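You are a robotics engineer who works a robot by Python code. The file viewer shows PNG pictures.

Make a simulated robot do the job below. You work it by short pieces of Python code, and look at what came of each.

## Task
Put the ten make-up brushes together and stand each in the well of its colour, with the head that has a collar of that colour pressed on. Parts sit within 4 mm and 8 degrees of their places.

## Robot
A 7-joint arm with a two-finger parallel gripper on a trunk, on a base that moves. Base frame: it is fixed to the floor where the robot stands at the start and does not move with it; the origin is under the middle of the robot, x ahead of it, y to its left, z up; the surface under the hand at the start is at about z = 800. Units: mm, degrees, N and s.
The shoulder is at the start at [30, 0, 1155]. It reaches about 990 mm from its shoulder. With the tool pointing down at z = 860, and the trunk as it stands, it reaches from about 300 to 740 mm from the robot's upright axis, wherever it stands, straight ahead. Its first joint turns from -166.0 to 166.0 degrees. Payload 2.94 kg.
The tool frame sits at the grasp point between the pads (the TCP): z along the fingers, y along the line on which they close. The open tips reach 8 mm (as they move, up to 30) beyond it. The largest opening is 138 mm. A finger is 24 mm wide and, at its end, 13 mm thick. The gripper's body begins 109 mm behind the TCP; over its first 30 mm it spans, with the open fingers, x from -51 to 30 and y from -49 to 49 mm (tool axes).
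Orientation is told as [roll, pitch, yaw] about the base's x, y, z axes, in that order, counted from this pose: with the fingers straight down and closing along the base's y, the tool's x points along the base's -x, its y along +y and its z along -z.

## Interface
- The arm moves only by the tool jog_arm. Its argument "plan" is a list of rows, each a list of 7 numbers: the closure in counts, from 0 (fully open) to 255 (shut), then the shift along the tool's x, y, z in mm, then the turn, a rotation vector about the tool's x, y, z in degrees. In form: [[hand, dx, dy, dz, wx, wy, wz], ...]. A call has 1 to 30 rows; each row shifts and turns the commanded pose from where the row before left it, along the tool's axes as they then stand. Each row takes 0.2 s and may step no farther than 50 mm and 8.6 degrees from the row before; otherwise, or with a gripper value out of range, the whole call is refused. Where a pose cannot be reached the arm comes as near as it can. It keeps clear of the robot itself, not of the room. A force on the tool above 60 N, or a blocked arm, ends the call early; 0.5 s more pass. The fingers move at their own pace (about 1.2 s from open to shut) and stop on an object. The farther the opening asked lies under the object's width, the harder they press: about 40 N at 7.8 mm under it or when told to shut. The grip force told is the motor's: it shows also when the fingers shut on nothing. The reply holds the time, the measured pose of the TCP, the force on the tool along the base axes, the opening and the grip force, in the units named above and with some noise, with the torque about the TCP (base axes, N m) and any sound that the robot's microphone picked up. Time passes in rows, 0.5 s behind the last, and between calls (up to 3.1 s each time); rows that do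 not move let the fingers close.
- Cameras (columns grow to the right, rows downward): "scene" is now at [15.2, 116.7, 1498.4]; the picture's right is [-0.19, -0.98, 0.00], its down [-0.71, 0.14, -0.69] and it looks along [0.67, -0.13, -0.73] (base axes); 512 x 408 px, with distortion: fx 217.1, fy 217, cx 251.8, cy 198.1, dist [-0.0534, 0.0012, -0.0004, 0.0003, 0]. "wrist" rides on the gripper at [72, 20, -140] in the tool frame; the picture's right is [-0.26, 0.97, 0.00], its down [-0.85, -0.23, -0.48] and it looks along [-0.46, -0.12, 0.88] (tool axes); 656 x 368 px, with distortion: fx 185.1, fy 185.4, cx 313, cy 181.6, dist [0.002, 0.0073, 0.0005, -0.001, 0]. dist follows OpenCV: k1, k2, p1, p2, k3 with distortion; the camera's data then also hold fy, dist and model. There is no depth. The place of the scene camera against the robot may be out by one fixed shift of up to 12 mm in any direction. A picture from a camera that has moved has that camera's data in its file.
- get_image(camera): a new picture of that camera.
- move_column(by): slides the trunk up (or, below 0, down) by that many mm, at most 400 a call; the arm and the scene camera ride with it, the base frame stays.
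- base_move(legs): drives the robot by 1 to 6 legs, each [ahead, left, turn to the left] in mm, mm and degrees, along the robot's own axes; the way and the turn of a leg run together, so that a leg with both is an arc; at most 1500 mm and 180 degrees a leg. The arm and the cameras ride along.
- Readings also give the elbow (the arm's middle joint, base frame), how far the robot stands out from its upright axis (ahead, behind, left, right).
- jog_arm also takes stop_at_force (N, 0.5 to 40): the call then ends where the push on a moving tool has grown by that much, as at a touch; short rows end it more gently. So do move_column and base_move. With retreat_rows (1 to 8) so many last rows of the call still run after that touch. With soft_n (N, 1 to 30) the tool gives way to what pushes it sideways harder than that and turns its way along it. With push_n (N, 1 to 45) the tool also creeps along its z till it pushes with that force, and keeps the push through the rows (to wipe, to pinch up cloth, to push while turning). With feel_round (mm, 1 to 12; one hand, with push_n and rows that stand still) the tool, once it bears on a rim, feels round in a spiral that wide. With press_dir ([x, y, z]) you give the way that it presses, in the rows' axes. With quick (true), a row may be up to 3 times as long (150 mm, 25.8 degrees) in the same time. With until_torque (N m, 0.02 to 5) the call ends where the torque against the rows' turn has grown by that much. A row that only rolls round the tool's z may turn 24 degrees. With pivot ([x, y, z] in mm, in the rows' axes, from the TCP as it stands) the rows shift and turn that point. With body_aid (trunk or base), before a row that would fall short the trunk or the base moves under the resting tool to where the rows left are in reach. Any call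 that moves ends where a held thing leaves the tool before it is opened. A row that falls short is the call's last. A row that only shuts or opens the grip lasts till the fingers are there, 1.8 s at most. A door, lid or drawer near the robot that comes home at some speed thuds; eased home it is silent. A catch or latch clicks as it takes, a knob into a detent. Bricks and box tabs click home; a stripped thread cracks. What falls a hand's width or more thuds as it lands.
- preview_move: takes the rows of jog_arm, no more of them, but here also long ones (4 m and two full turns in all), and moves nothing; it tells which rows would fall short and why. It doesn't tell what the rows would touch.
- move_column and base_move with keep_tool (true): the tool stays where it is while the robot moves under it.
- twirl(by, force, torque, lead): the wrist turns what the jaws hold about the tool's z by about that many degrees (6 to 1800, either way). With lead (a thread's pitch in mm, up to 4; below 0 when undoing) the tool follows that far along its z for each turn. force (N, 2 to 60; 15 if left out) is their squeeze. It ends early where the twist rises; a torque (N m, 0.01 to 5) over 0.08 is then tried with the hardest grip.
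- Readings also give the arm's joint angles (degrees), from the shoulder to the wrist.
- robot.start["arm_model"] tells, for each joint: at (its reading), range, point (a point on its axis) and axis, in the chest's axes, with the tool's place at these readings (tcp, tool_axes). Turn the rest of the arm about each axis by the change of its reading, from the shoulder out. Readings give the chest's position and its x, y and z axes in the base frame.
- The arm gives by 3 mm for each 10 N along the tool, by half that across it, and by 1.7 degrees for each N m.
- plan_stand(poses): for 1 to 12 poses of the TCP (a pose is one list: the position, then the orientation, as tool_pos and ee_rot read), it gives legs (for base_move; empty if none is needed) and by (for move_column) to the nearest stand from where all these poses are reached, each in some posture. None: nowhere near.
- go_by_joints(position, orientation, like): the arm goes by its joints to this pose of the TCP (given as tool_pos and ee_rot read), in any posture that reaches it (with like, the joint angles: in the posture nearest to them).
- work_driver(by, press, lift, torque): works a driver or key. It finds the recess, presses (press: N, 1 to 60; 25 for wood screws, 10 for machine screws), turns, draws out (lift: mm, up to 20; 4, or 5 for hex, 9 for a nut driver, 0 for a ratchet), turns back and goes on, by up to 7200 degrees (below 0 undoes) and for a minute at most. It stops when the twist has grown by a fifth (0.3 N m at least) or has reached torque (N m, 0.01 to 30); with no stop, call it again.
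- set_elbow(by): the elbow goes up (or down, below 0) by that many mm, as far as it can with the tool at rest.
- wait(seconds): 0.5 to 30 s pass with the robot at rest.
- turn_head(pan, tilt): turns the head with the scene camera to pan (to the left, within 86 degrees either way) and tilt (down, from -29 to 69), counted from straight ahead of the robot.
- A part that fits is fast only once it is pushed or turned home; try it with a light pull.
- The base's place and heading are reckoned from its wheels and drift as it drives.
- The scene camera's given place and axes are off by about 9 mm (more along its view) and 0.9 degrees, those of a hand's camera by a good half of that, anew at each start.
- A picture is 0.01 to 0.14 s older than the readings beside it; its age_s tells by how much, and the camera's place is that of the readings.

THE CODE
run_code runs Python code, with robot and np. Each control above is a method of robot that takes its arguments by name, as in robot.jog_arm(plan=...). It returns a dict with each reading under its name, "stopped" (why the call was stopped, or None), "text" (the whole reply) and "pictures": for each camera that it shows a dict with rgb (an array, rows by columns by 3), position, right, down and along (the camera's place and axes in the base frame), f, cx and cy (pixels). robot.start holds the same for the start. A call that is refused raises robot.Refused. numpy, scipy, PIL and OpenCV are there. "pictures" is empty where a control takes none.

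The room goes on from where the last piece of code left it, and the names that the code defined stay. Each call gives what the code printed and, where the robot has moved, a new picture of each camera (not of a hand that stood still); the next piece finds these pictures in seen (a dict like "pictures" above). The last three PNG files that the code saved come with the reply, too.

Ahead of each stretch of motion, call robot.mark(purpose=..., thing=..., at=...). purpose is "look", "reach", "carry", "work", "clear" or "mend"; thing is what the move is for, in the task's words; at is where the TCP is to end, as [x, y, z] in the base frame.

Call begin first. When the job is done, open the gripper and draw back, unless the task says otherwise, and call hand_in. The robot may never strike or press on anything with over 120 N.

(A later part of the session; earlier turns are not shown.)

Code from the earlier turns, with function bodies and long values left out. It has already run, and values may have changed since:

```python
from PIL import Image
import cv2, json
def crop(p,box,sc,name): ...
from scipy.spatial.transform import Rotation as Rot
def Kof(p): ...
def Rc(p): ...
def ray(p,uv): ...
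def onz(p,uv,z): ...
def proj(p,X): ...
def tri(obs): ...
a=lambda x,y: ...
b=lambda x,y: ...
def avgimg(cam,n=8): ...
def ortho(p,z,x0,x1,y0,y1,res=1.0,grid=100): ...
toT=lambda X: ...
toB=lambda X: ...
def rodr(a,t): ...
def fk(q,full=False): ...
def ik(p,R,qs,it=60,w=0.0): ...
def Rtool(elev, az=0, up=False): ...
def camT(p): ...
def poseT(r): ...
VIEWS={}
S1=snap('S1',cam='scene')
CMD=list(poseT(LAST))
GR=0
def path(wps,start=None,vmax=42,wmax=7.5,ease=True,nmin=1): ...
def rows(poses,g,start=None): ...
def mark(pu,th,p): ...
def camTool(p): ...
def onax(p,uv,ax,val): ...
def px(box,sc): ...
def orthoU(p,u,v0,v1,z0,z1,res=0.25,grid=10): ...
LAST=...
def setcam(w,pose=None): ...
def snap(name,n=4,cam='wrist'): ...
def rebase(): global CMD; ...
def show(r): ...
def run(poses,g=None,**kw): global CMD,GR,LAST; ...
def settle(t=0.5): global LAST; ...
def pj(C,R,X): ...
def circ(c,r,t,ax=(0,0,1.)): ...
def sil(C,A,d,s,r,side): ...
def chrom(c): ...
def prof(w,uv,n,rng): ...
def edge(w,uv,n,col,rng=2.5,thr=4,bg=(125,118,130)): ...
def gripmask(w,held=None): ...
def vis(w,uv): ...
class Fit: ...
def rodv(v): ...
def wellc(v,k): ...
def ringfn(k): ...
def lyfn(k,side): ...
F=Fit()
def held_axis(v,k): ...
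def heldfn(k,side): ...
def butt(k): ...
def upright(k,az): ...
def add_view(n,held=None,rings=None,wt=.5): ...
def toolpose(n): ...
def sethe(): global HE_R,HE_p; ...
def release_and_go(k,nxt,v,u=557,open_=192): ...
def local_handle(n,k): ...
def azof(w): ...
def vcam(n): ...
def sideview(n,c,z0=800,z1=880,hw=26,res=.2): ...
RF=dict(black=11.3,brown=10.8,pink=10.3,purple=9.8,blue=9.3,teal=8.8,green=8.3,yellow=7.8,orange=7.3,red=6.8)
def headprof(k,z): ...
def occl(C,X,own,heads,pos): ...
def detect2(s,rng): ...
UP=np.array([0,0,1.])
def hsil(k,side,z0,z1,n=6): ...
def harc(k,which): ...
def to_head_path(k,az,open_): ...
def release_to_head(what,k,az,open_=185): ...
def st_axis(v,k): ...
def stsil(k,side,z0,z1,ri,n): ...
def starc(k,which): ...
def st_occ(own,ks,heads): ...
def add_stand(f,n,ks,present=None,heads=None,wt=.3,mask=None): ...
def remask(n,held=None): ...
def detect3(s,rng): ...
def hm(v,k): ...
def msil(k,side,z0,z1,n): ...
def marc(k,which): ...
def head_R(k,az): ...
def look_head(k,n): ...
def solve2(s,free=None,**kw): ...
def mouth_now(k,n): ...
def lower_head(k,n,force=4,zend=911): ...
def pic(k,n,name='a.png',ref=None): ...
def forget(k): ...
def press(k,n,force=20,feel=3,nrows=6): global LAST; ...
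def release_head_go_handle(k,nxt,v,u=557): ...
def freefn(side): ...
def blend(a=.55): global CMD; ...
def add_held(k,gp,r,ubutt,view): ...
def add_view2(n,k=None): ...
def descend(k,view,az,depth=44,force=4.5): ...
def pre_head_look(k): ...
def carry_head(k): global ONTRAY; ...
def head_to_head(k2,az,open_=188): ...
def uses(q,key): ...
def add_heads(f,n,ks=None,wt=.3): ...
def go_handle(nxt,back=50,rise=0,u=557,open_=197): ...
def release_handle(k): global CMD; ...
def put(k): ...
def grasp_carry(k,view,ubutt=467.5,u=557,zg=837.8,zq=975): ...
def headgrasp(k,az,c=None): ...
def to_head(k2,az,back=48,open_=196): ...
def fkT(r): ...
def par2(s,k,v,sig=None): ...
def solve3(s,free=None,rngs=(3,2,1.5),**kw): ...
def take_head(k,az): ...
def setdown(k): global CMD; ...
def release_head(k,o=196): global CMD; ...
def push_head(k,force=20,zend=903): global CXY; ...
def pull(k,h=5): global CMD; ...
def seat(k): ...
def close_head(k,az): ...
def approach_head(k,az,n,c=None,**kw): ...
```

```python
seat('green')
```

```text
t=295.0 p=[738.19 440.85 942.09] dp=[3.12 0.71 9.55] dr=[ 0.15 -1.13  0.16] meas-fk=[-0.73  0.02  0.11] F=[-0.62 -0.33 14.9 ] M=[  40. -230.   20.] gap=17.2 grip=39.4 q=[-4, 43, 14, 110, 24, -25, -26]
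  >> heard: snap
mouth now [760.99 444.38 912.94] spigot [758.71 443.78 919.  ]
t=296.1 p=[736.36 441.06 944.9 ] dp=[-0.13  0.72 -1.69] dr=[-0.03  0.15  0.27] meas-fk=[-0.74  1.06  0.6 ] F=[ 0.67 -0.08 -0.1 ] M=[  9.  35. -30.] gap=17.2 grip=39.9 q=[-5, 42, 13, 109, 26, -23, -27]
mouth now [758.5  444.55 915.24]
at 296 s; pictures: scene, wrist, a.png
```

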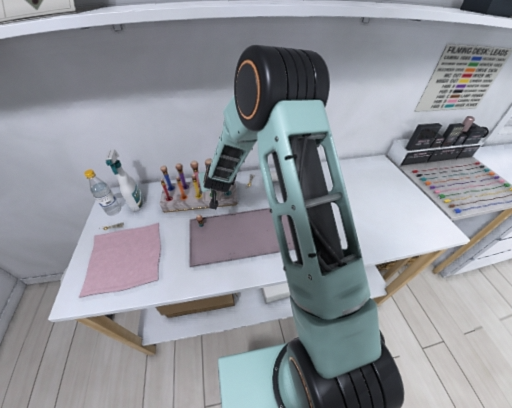

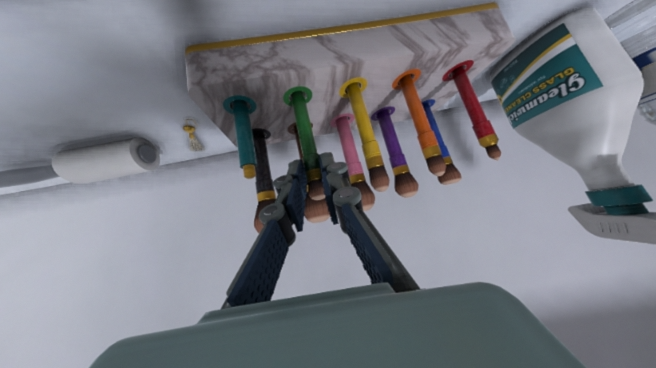

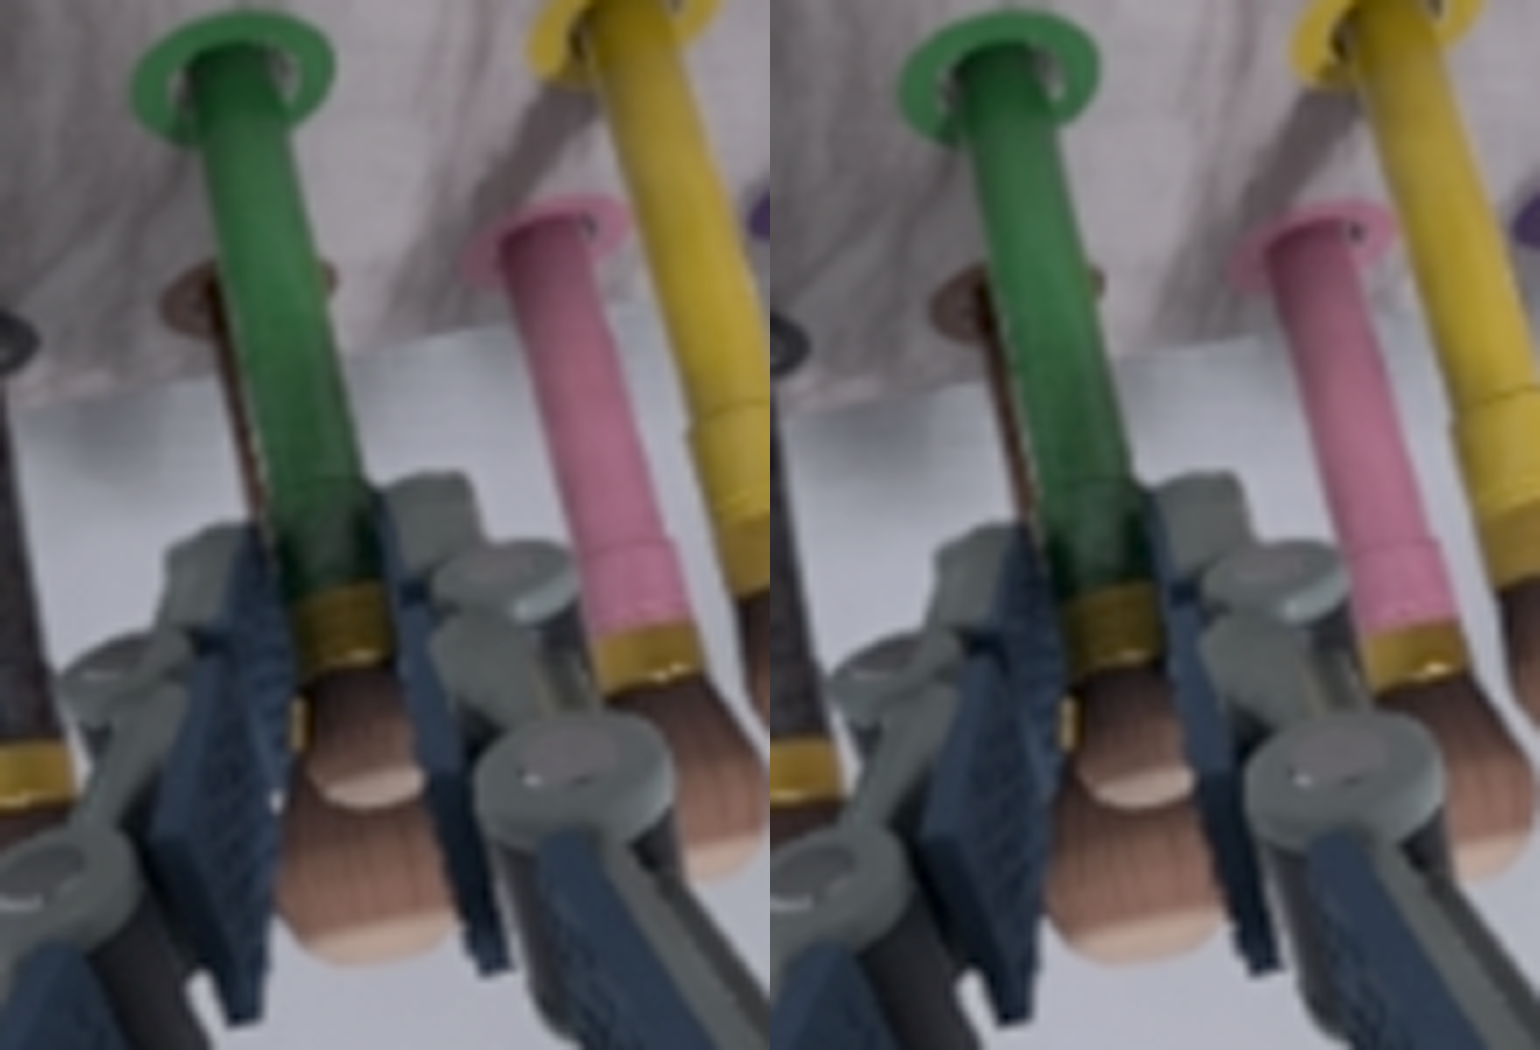

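```python
setdown('green');release_head('green');to_head('teal',15,open_=193)
```

```text
t=296.6 p=[738.06 441.37 944.21] dp=[1.03 1.39 2.65] dr=[0.05 0.03 0.28] meas-fk=[-0.62  1.62 -1.41] F=[-0.2   0.25  0.1 ] M=[17. 70. 50.] gap=17.2 grip=39.2 q=[-5, 42, 13, 109, 26, -23, -27]
mouth now [760.26 444.9  914.6 ]
t=297.3 p=[737.38 441.59 945.85] dp=[0.35 1.61 1.63] dr=[0.05 0.13 0.31] meas-fk=[-0.04 -0.98 -0.15] F=[-0.14  0.69  0.5 ] M=[-57.  11.  20.] gap=31.1 grip=0.1 q=[-5, 42, 13, 109, 26, -23, -27]
t=299.4 p=[581.27 491.26 863.54] dp=[0.35 0.82 0.94] dr=[-0.08 -0.36 -0.26] meas-fk=[-0.32 -0.03 -1.44] F=[-0.24 -0.51 -0.6 ] M=[-3.  9. 20.] gap=33.3 grip=0.0 q=[-7, 48, 20, 132, 18, -51, -19]
t=299.9 p=[580.91 490.28 863.6 ] dp=[-0.01 -0.16  1.  ] dr=[-0.11 -0.27 -0.31] meas-fk=[-0.27  0.63 -1.7 ] F=[ 0.42 -0.27  0.7 ] M=[-8. 50. 10.] gap=33.3 grip=0.1 q=[-7, 48, 20, 132, 18, -51, -19]
  >> mean force: [-0.46, -0.28, 0.25]
(37, 0.31) [-0.27  0.12 -0.92 -0.    0.03  0.01] [0.67 0.35 0.42 0.13 0.13 0.17]
head here [635.57 504.94   8.68] before [634.69 504.85   8.67] {'Ateal': (37, 0.27)}
at 300 s; pictures: scene, wrist, a.png
```

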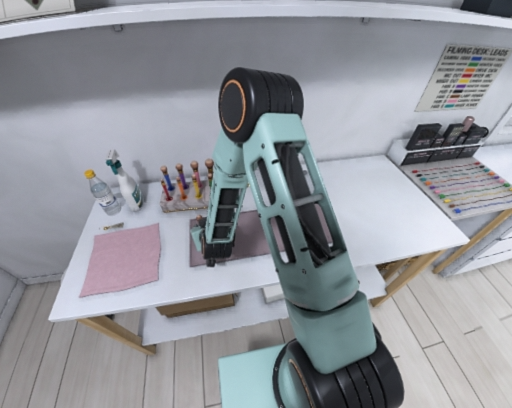

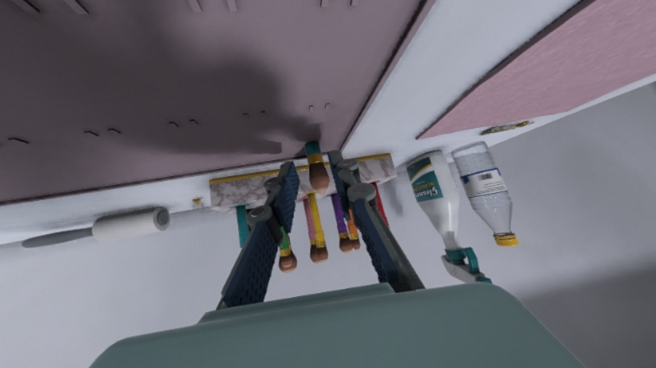

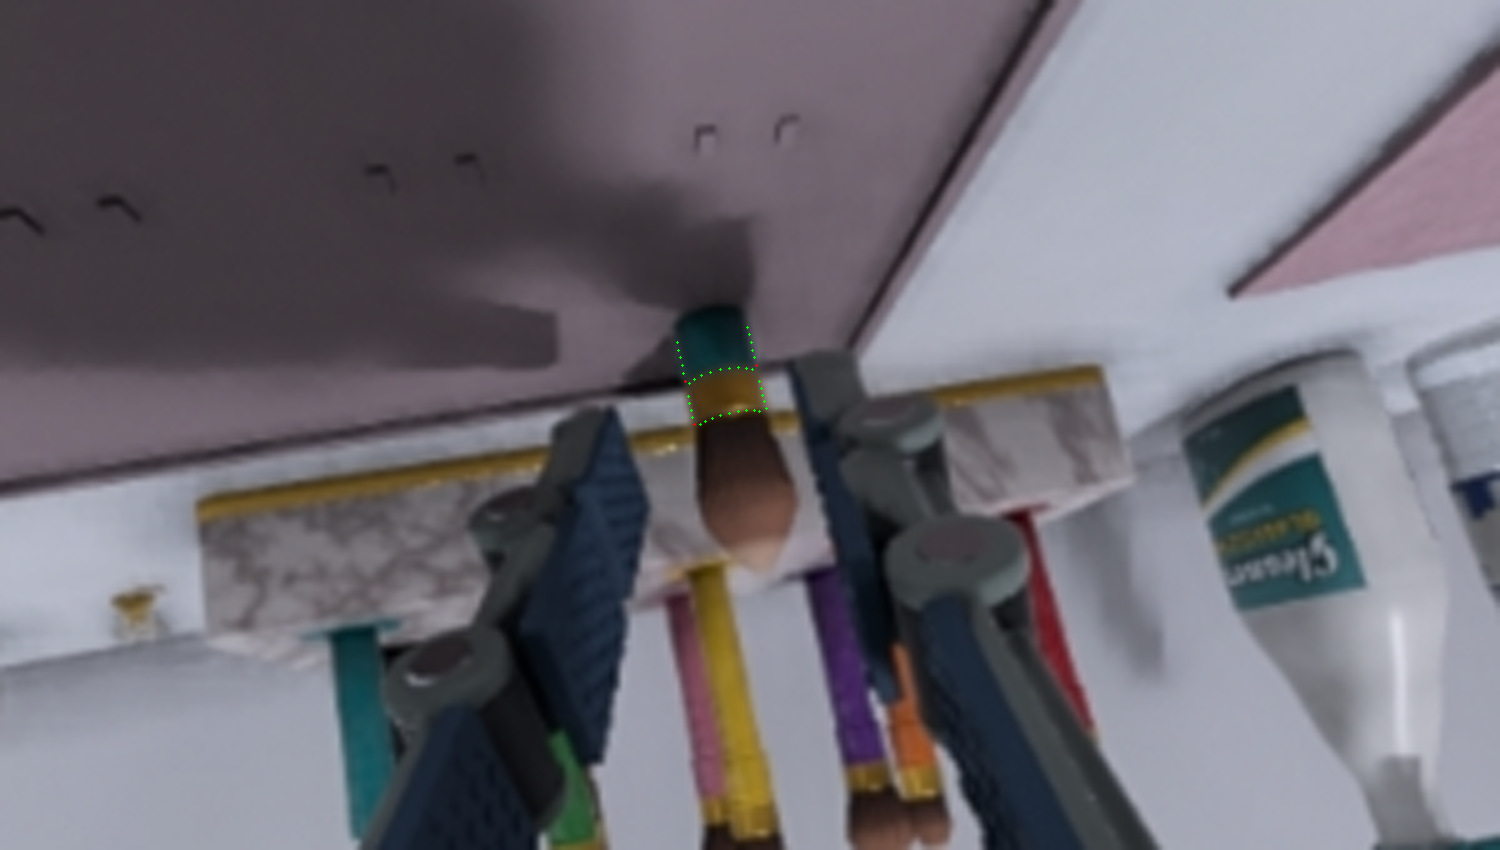

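```python
take_head('teal',15)
```

```text
t=301.3 p=[612.84 498.81 836.55] dp=[0.66 0.12 0.31] dr=[-0.09  0.12 -0.05] meas-fk=[-0.32  1.24 -1.15] F=[-0.44  0.05  0.8 ] M=[ 3. 22. 20.] gap=33.3 grip=0.1 q=[-8, 53, 18, 124, 16, -48, -20]
(46, 0.41) [-0.19 -0.18 -0.96 -0.01  0.01 -0.  ]
head from tool [ 22.89   0.31 -29.59]
t=302.0 p=[612.49 498.88 836.15] dp=[ 0.31  0.19 -0.09] dr=[-0.1   0.22 -0.03] meas-fk=[ 0.41  1.3  -0.85] F=[0.09 0.03 1.  ] M=[-22.   3.   0.] gap=18.2 grip=39.5 q=[-8, 53, 18, 124, 16, -48, -20]
  >> mean force: [0.3, -0.08, 0.14]
head from tool [ 23.21   0.15 -29.19]
t=304.4 p=[732.45 379.77 958.87] dp=[-0.24 -0.68 -1.13] dr=[0.14 0.05 0.18] meas-fk=[-0.04  2.21  0.33] F=[ 0.75 -0.9  -0.8 ] M=[ 13.  -6. -10.] gap=18.2 grip=39.6 q=[2, 38, 13, 112, 20, -21, -23]
t=305.2 p=[731.61 381.02 958.47] dp=[-1.09  0.57 -1.53] dr=[0.14 0.12 0.36] meas-fk=[0.2  1.16 1.03] F=[ 0.15  0.16 -0.2 ] M=[13. -6. 30.] gap=18.2 grip=40.0 q=[2, 38, 13, 113, 20, -21, -23]
  >> mean force: [0.05, 0.04, 0.21]
(193, 0.2) (22, 0.39) e [ 0.36 -0.31  0.99 -0.03 -0.05 -0.08] m [-0.   -0.08 -0.23 -0.   -0.07] s [-0.07 -0.03 -0.27  0.48  7.39  5.16] [0.3  0.23]
mouth [754.97 382.89 930.2 ] dir [ 0.   -0.12 57.3 ] spigot [755.85 382.41 919.  ]
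at 305 s; pictures: scene, wrist, a.png
```

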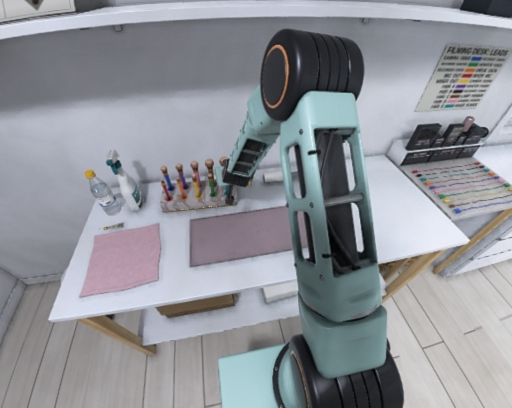

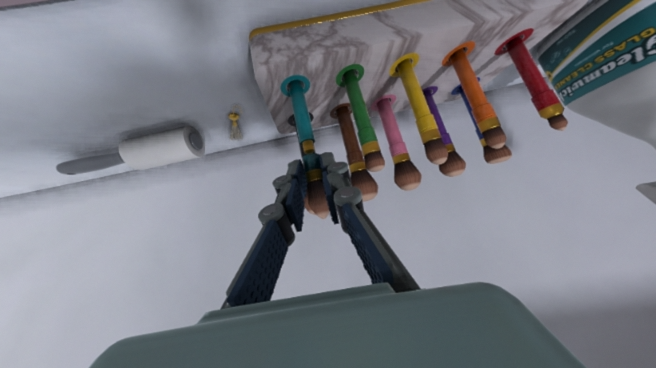

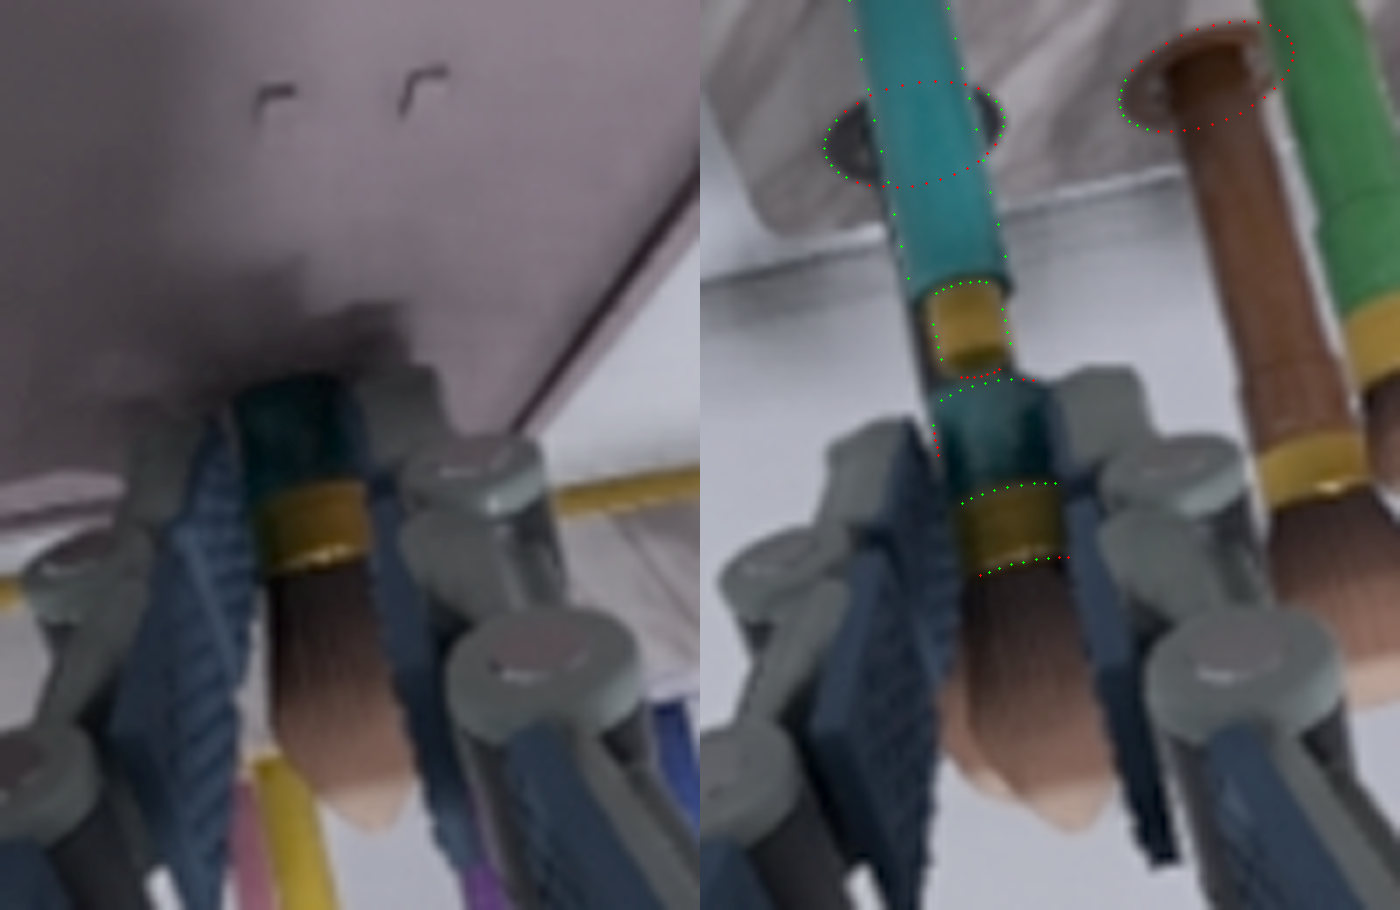

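```python
seat('teal')
```

```text
t=308.4 p=[735.75 380.27 943.15] dp=[ 4.84 -0.2  13.58] dr=[-0.17 -1.6  -0.27] meas-fk=[-2.68  0.78 -1.15] F=[ 0.43  0.58 19.5 ] M=[  78. -333.   10.] gap=18.2 grip=39.8 q=[3, 42, 15, 112, 20, -26, -24]
  >> heard: snap
mouth now [759.8  381.89 915.13] spigot [755.85 382.41 919.  ]
t=309.6 p=[733.95 379.92 950.2 ] dp=[ 1.37 -0.7   2.55] dr=[-0.14  0.04 -0.23] meas-fk=[ 0.24  0.36 -0.5 ] F=[-0.96  0.61 -0.6 ] M=[ 26. -12.  20.] gap=18.2 grip=39.8 q=[2, 40, 14, 112, 22, -23, -25]
mouth now [757.17 381.58 921.5 ]
at 310 s; pictures: scene, wrist, a.png
```

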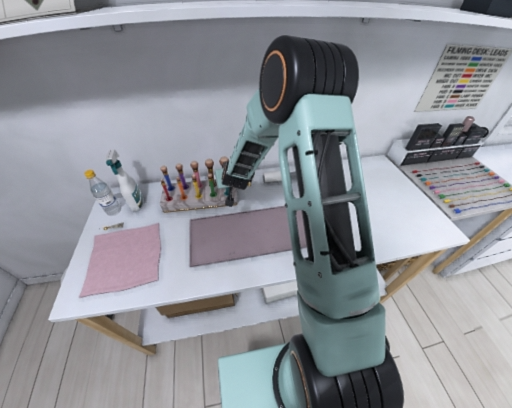

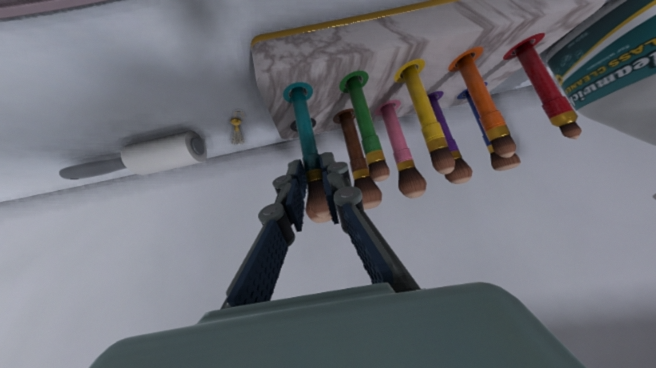

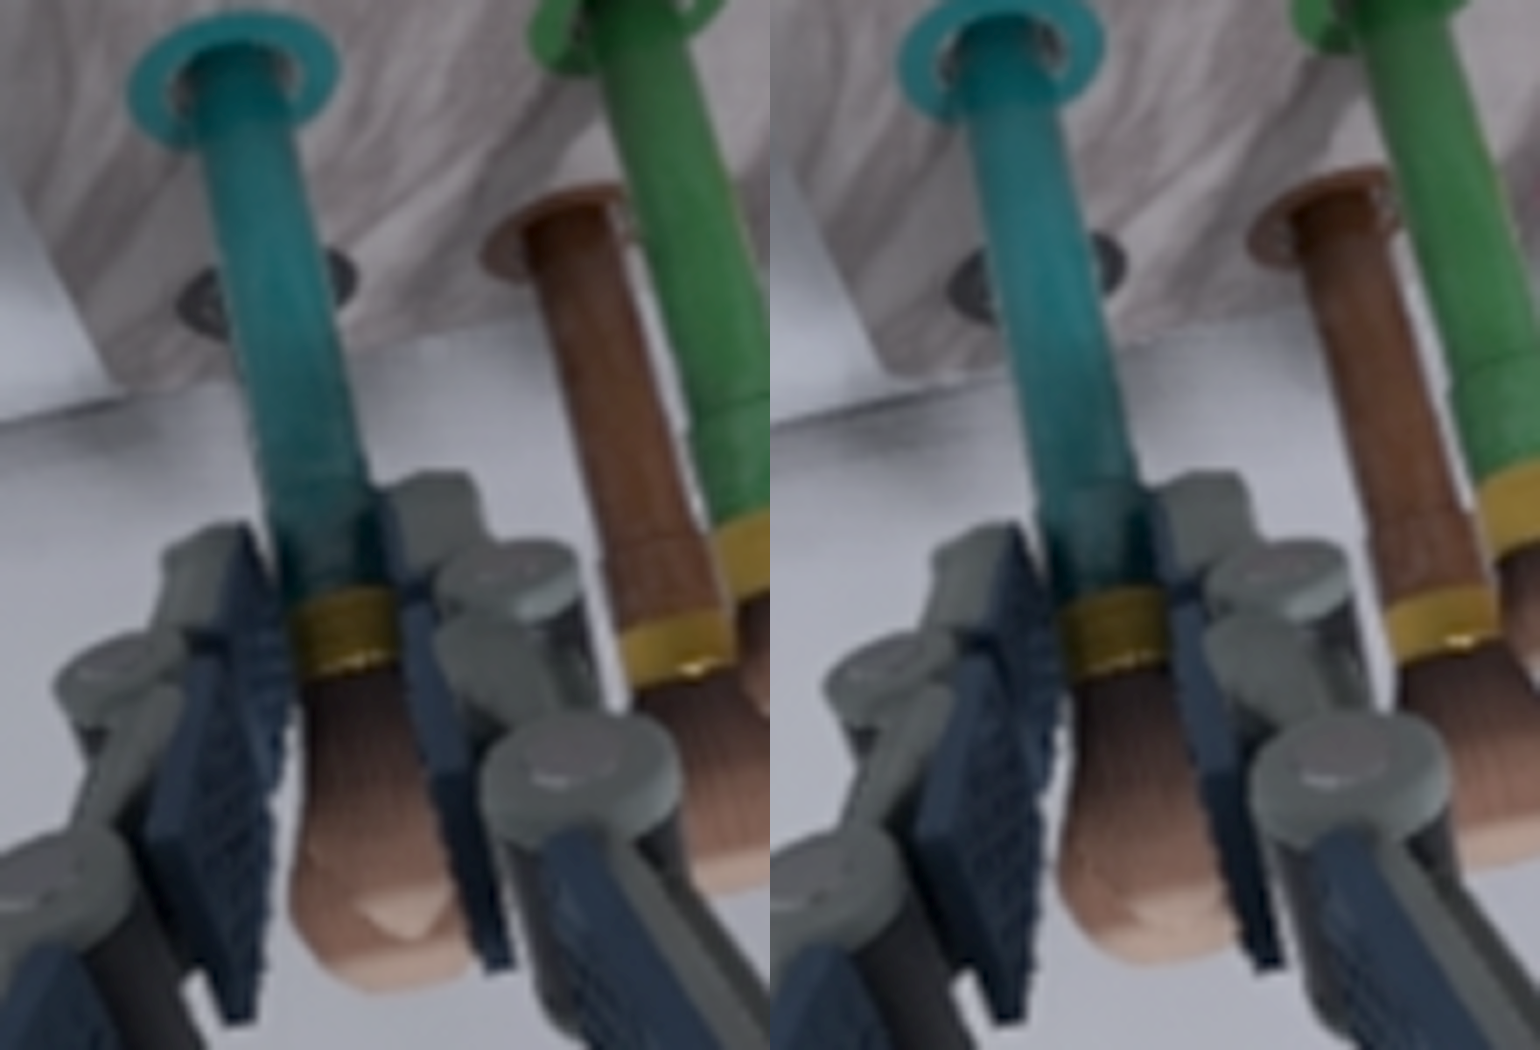

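```python
pf,_=fkT(LAST);CMD=[np.r_[CMD[0][:2],pf[2]],CMD[1]];p,R=CMD
run(path([(p+[-.6,.2,-8.2],R)],vmax=3.5,nmin=1,ease=False),255);print(mouth_now('teal','Jteal'))
release_head('teal',193)
blend();p,R=CMD;a_=p-50*R[:,2];end=np.array([590,330,1010.])
mark('clear','finished brushes',end)
pl=path([(a_,R),(end,Rtool(44,12))],vmax=30)
run(pl,[193,193,193]+[0]*(len(pl)-3));settle(1.0)
WE=snap('End',6);SE=snap('SEnd',10,'scene')
Image.fromarray(WE['rgb'][20:230,220:560][::-1,::-1]).resize((1700,1050),Image.BICUBIC).save('a.png');crop(SE,(70,140,330,300),6,'b.png')
```

```text
t=310.5 p=[733.36 379.75 942.36] dp=[ 1.38 -1.06  0.36] dr=[-0.2  -0.33 -0.27] meas-fk=[0.37 1.21 1.34] F=[-0.42  0.27  3.9 ] M=[ -26. -105.  -50.] gap=18.2 grip=40.0 q=[2, 41, 14, 112, 21, -24, -24]
[756.77 381.36 913.81]
t=311.1 p=[733.04 380.46 941.19] dp=[ 1.06 -0.35 -1.17] dr=[-0.12  0.09 -0.2 ] meas-fk=[0.97 1.78 0.01] F=[ 0.05 -0.73 -0.1 ] M=[ -3. -22. -10.] gap=33.2 grip=0.1 q=[2, 41, 14, 112, 21, -24, -24]
t=313.0 p=[ 590.24  328.57 1009.25] dp=[ 0.24 -1.43 -0.75] dr=[-0.05 -0.18  0.06] meas-fk=[-0.3   1.59 -0.55] F=[-0.17  0.47  0.  ] M=[ 32. -31. -40.] gap=137.8 grip=0.1 q=[30, 18, 32, 138, -6, -18, -9]
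t=314.0 p=[ 590.74  328.29 1009.4 ] dp=[ 0.74 -1.71 -0.6 ] dr=[-0.04 -0.15 -0.03] meas-fk=[-0.41  1.68 -0.5 ] F=[-0.15 -0.48  0.3 ] M=[-16.  15. -20.] gap=137.8 grip=0.0 q=[30, 18, 32, 137, -6, -18, -9]
  >> mean force: [-0.18, -0.03, 0.16]
at 314 s; pictures: scene, wrist, a.png, b.png
```

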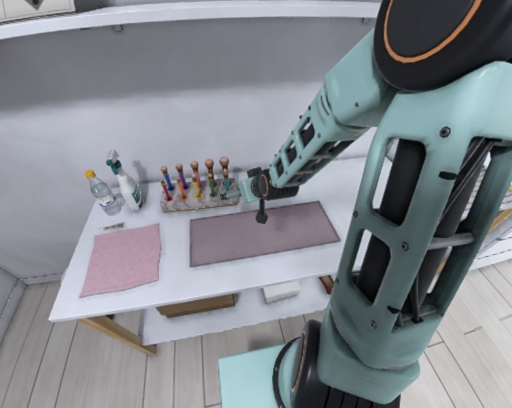

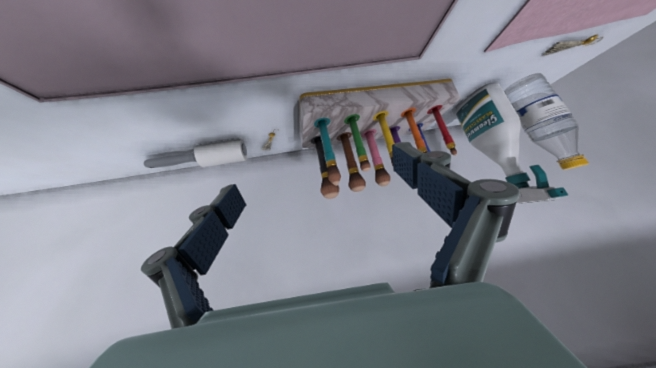

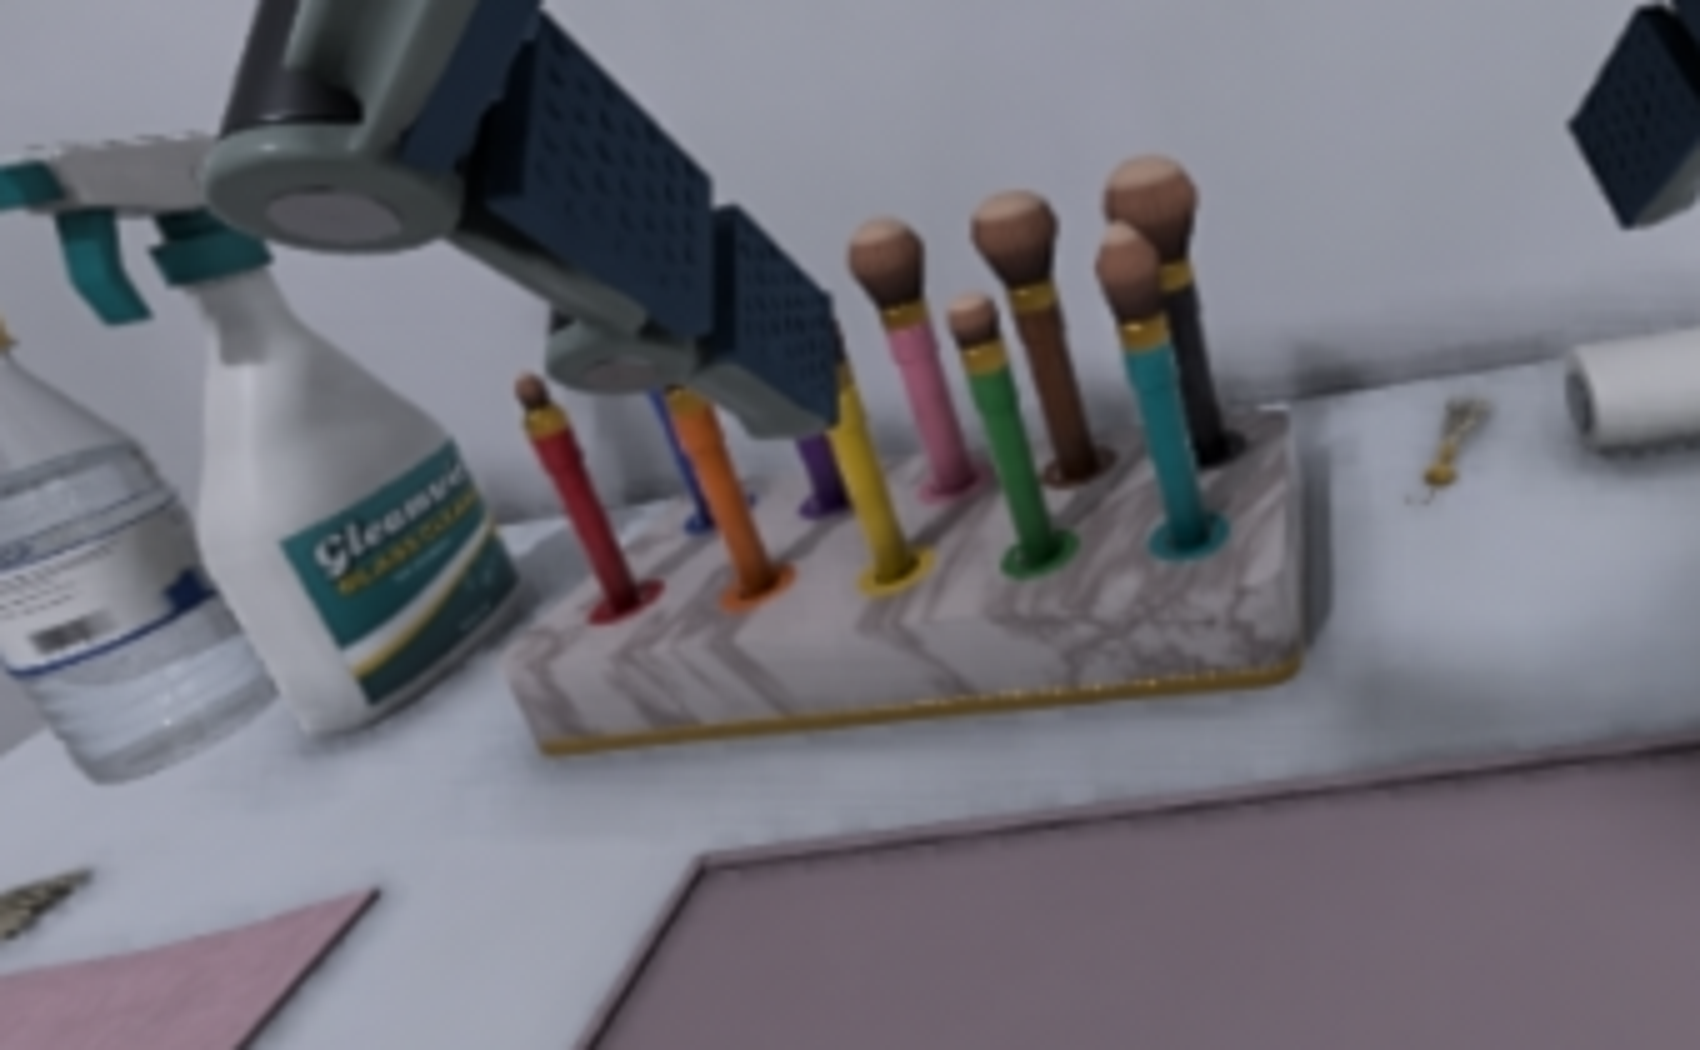

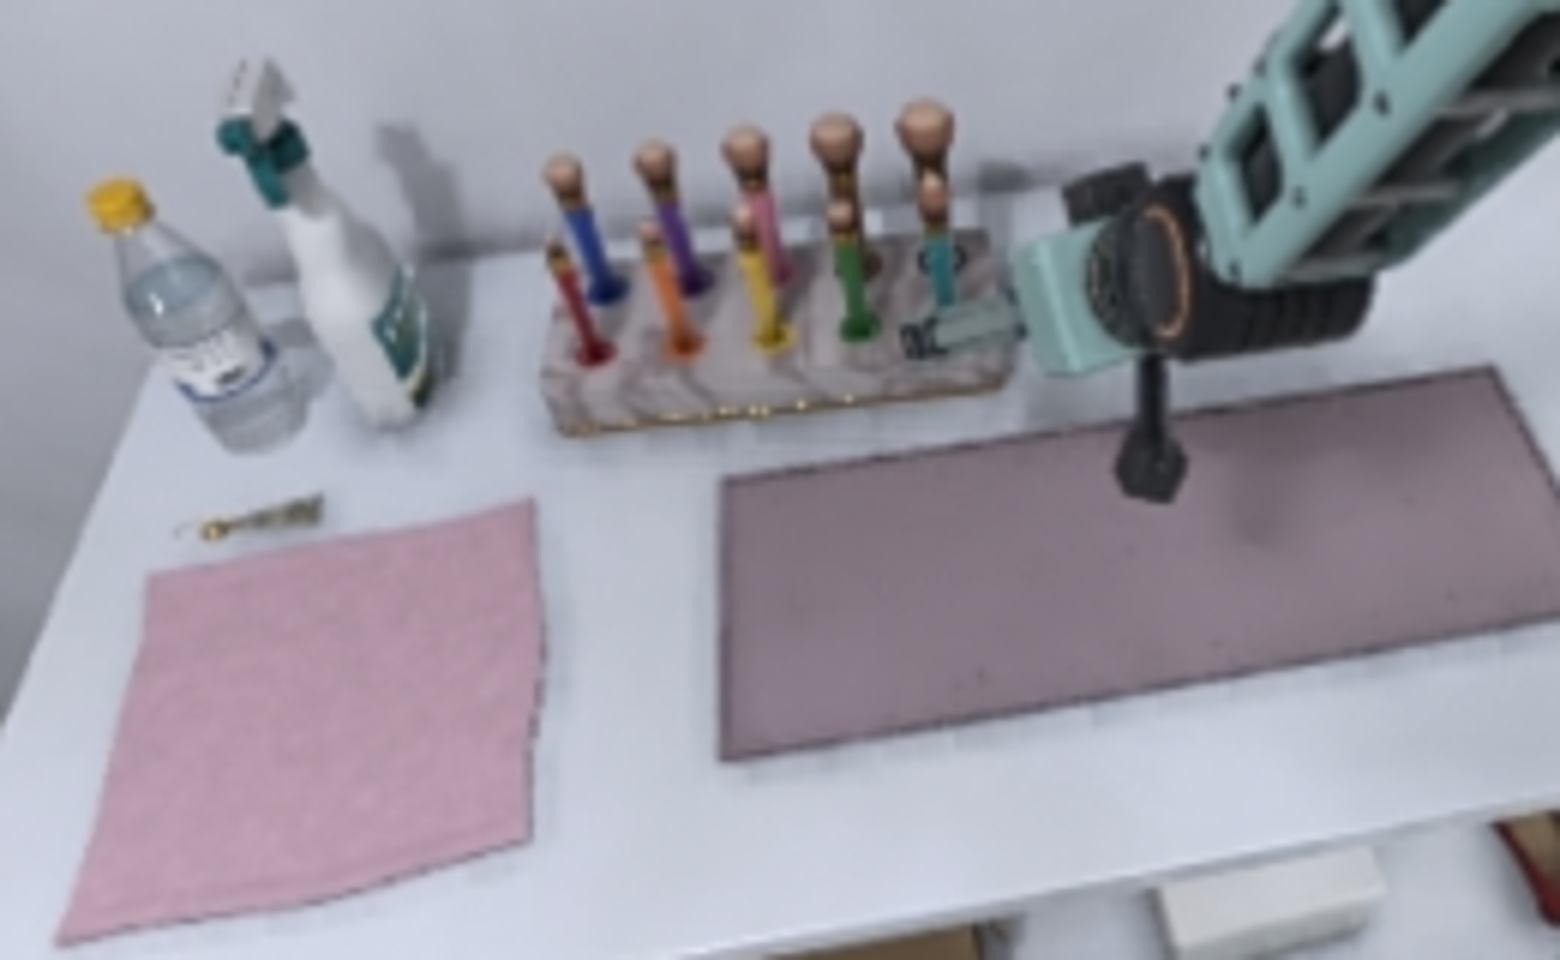

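```python
add_view2('End');F.solve(free=['e_End'],rngs=(2.5,1.5));print(F.rms['End'],F.v['e_End'])
order=['black','brown','blue','purple','pink','red','orange','yellow','green','teal']
seq=['Hbrown','Jbrown','Jblue','Jpurple','Jpink','Hred','Horange','Hyellow','Hgreen','Hteal','Jred','Jorange','Jyellow','Jgreen','Jteal','End']
first=dict(black='Hbrown',brown='Jblue',blue='Jpurple',purple='Jpink',pink='Hred',red='Jorange',orange='Jyellow',yellow='Jgreen',green='Jteal',teal='End')
G=Fit();G.v=dict(F.v)
def bsil(k,side,z0,z1,rr,n=5):
    S=np.linspace(z0,z1,n)
    def f(v,C):
        b_=v['b_'+k];A=np.r_[v['w_'+k][:2]+b_[:2],912.9+b_[2]];return sil(C,A,UP,S,rr,side),A+np.outer(S,UP)
    return f
def barc(k,which):
    def f(v,C):
        b_=v['b_'+k];c=np.r_[v['w_'+k][:2]+b_[:2],912.9+b_[2]+v['hz'][which]];a0=np.arctan2(C[1]-c[1],C[0]-c[0])+np.linspace(-.9,.9,7);rr=v['c_'+k][2]-.6*which
        X=c+rr*np.c_[np.cos(a0),np.sin(a0),0*a0];return X,X+[0,0,3-6*which]
    return f
for k in order:
    G.par('b_'+k,[0,0,0],[4,4,4])
    for n in seq[seq.index(first[k]):]:
        w=VIEWS[n];w['mask']=w.get('mask2',gripmask(w)) if n!='End' else gripmask(w)
        oc=st_occ(k,order,None);L=[]
        for sd in(-1,1):
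            if k!='red': L.append((bsil(k,sd,17,24,F.v['c_'+k][2]),'gold',(125,118,130)))
            L.append((bsil(k,sd,3,13,F.v['c_'+k][2]),k if k not in('black','brown') else 'black',(125,118,130)))
        if k not in('yellow','orange'): L.append((barc(k,0),'gold',k))
        if k!='red': L.append((barc(k,1),'gold',(50,35,32)))
        for fn,col,bg in L: G.add(n,fn,col,wt=.3,bg=bg);G.prims[-1]['occ']=oc
G.solve(free=['b_'+k for k in order],rngs=(3,2,1.5));print(G.rms)
for k in order: print(k,'offset u,v,z',G.v['b_'+k],'+-',G.sd['b_'+k])
Image.fromarray(G.draw('Jteal',(320,20,600,210),5)[::-1,::-1]).save('a.png')
Image.fromarray(np.vstack([cv2.resize(q['rgb'][140:305,70:350],None,fx=4,fy=4,interpolation=cv2.INTER_CUBIC) for q in (S1,SE)])).save('b.png')
```

```text
(105, 0.24) [-0.27  0.19 -0.18  0.    0.04  0.07]
{'Hbrown': (9, 0.28), 'Jbrown': (22, 0.21), 'Jpink': (94, 0.21), 'Hred': (66, 0.27), 'Horange': (58, 0.17), 'Hyellow': (48, 0.15), 'Jred': (68, 0.19), 'Jorange': (81, 0.18), 'Jyellow': (118, 0.16), 'End': (165, 0.28), 'Jblue': (10, 0.27), 'Jpurple': (67, 0.27), 'Hteal': (57, 0.28), 'Hgreen': (46, 0.21), 'Jgreen': (120, 0.23), 'Jteal': (157, 0.24)}
black offset u,v,z [-0.97  0.79  0.51] +- [0.37 0.27 0.18]
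brown offset u,v,z [-0.44  0.44  0.57] +- [0.34 0.23 0.17]
blue offset u,v,z [-0.38  0.76  0.65] +- [1.   0.72 0.37]
purple offset u,v,z [0.63 0.33 0.57] +- [1.08 0.6  0.38]
pink offset u,v,z [-0.7  -0.8   0.89] +- [0.46 0.17 0.22]
red offset u,v,z [-0.2   0.68  0.32] +- [0.68 0.66 0.34]
orange offset u,v,z [0.73 0.04 0.38] +- [0.79 0.56 0.38]
yellow offset u,v,z [-1.14 -0.11  0.53] +- [1.2  0.65 0.52]
green offset u,v,z [1.19 0.08 0.06] +- [2.81 1.   1.04]
teal offset u,v,z [ 0.53 -0.86  0.98] +- [3.59 0.93 1.49]
at 314 s; pictures: a.png, b.png
```

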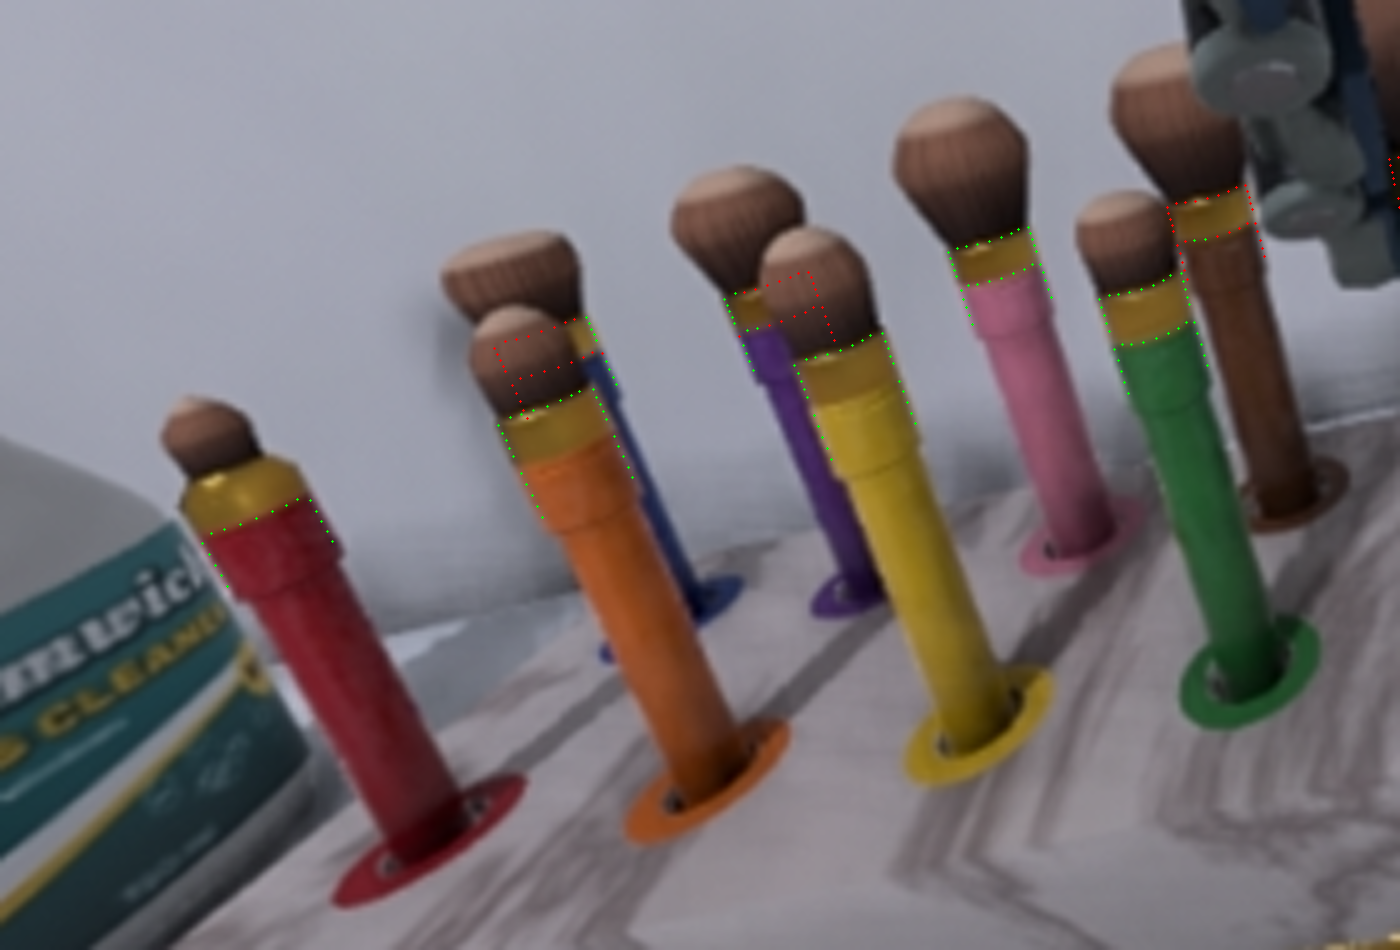

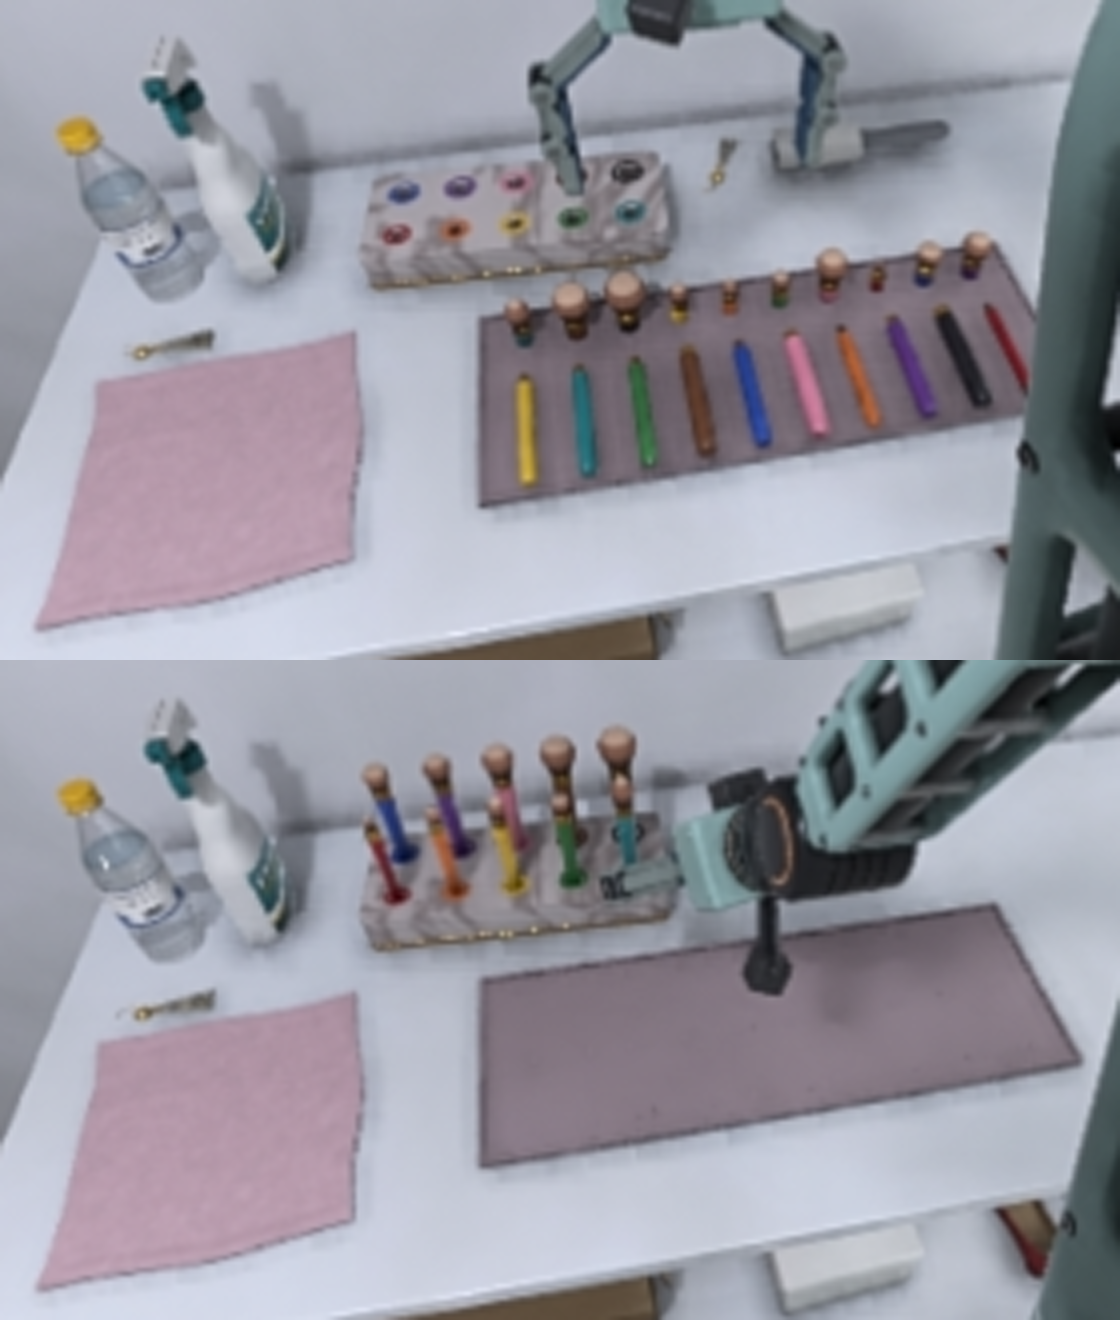

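Request:
hand_in()

```text
Handed in.
```

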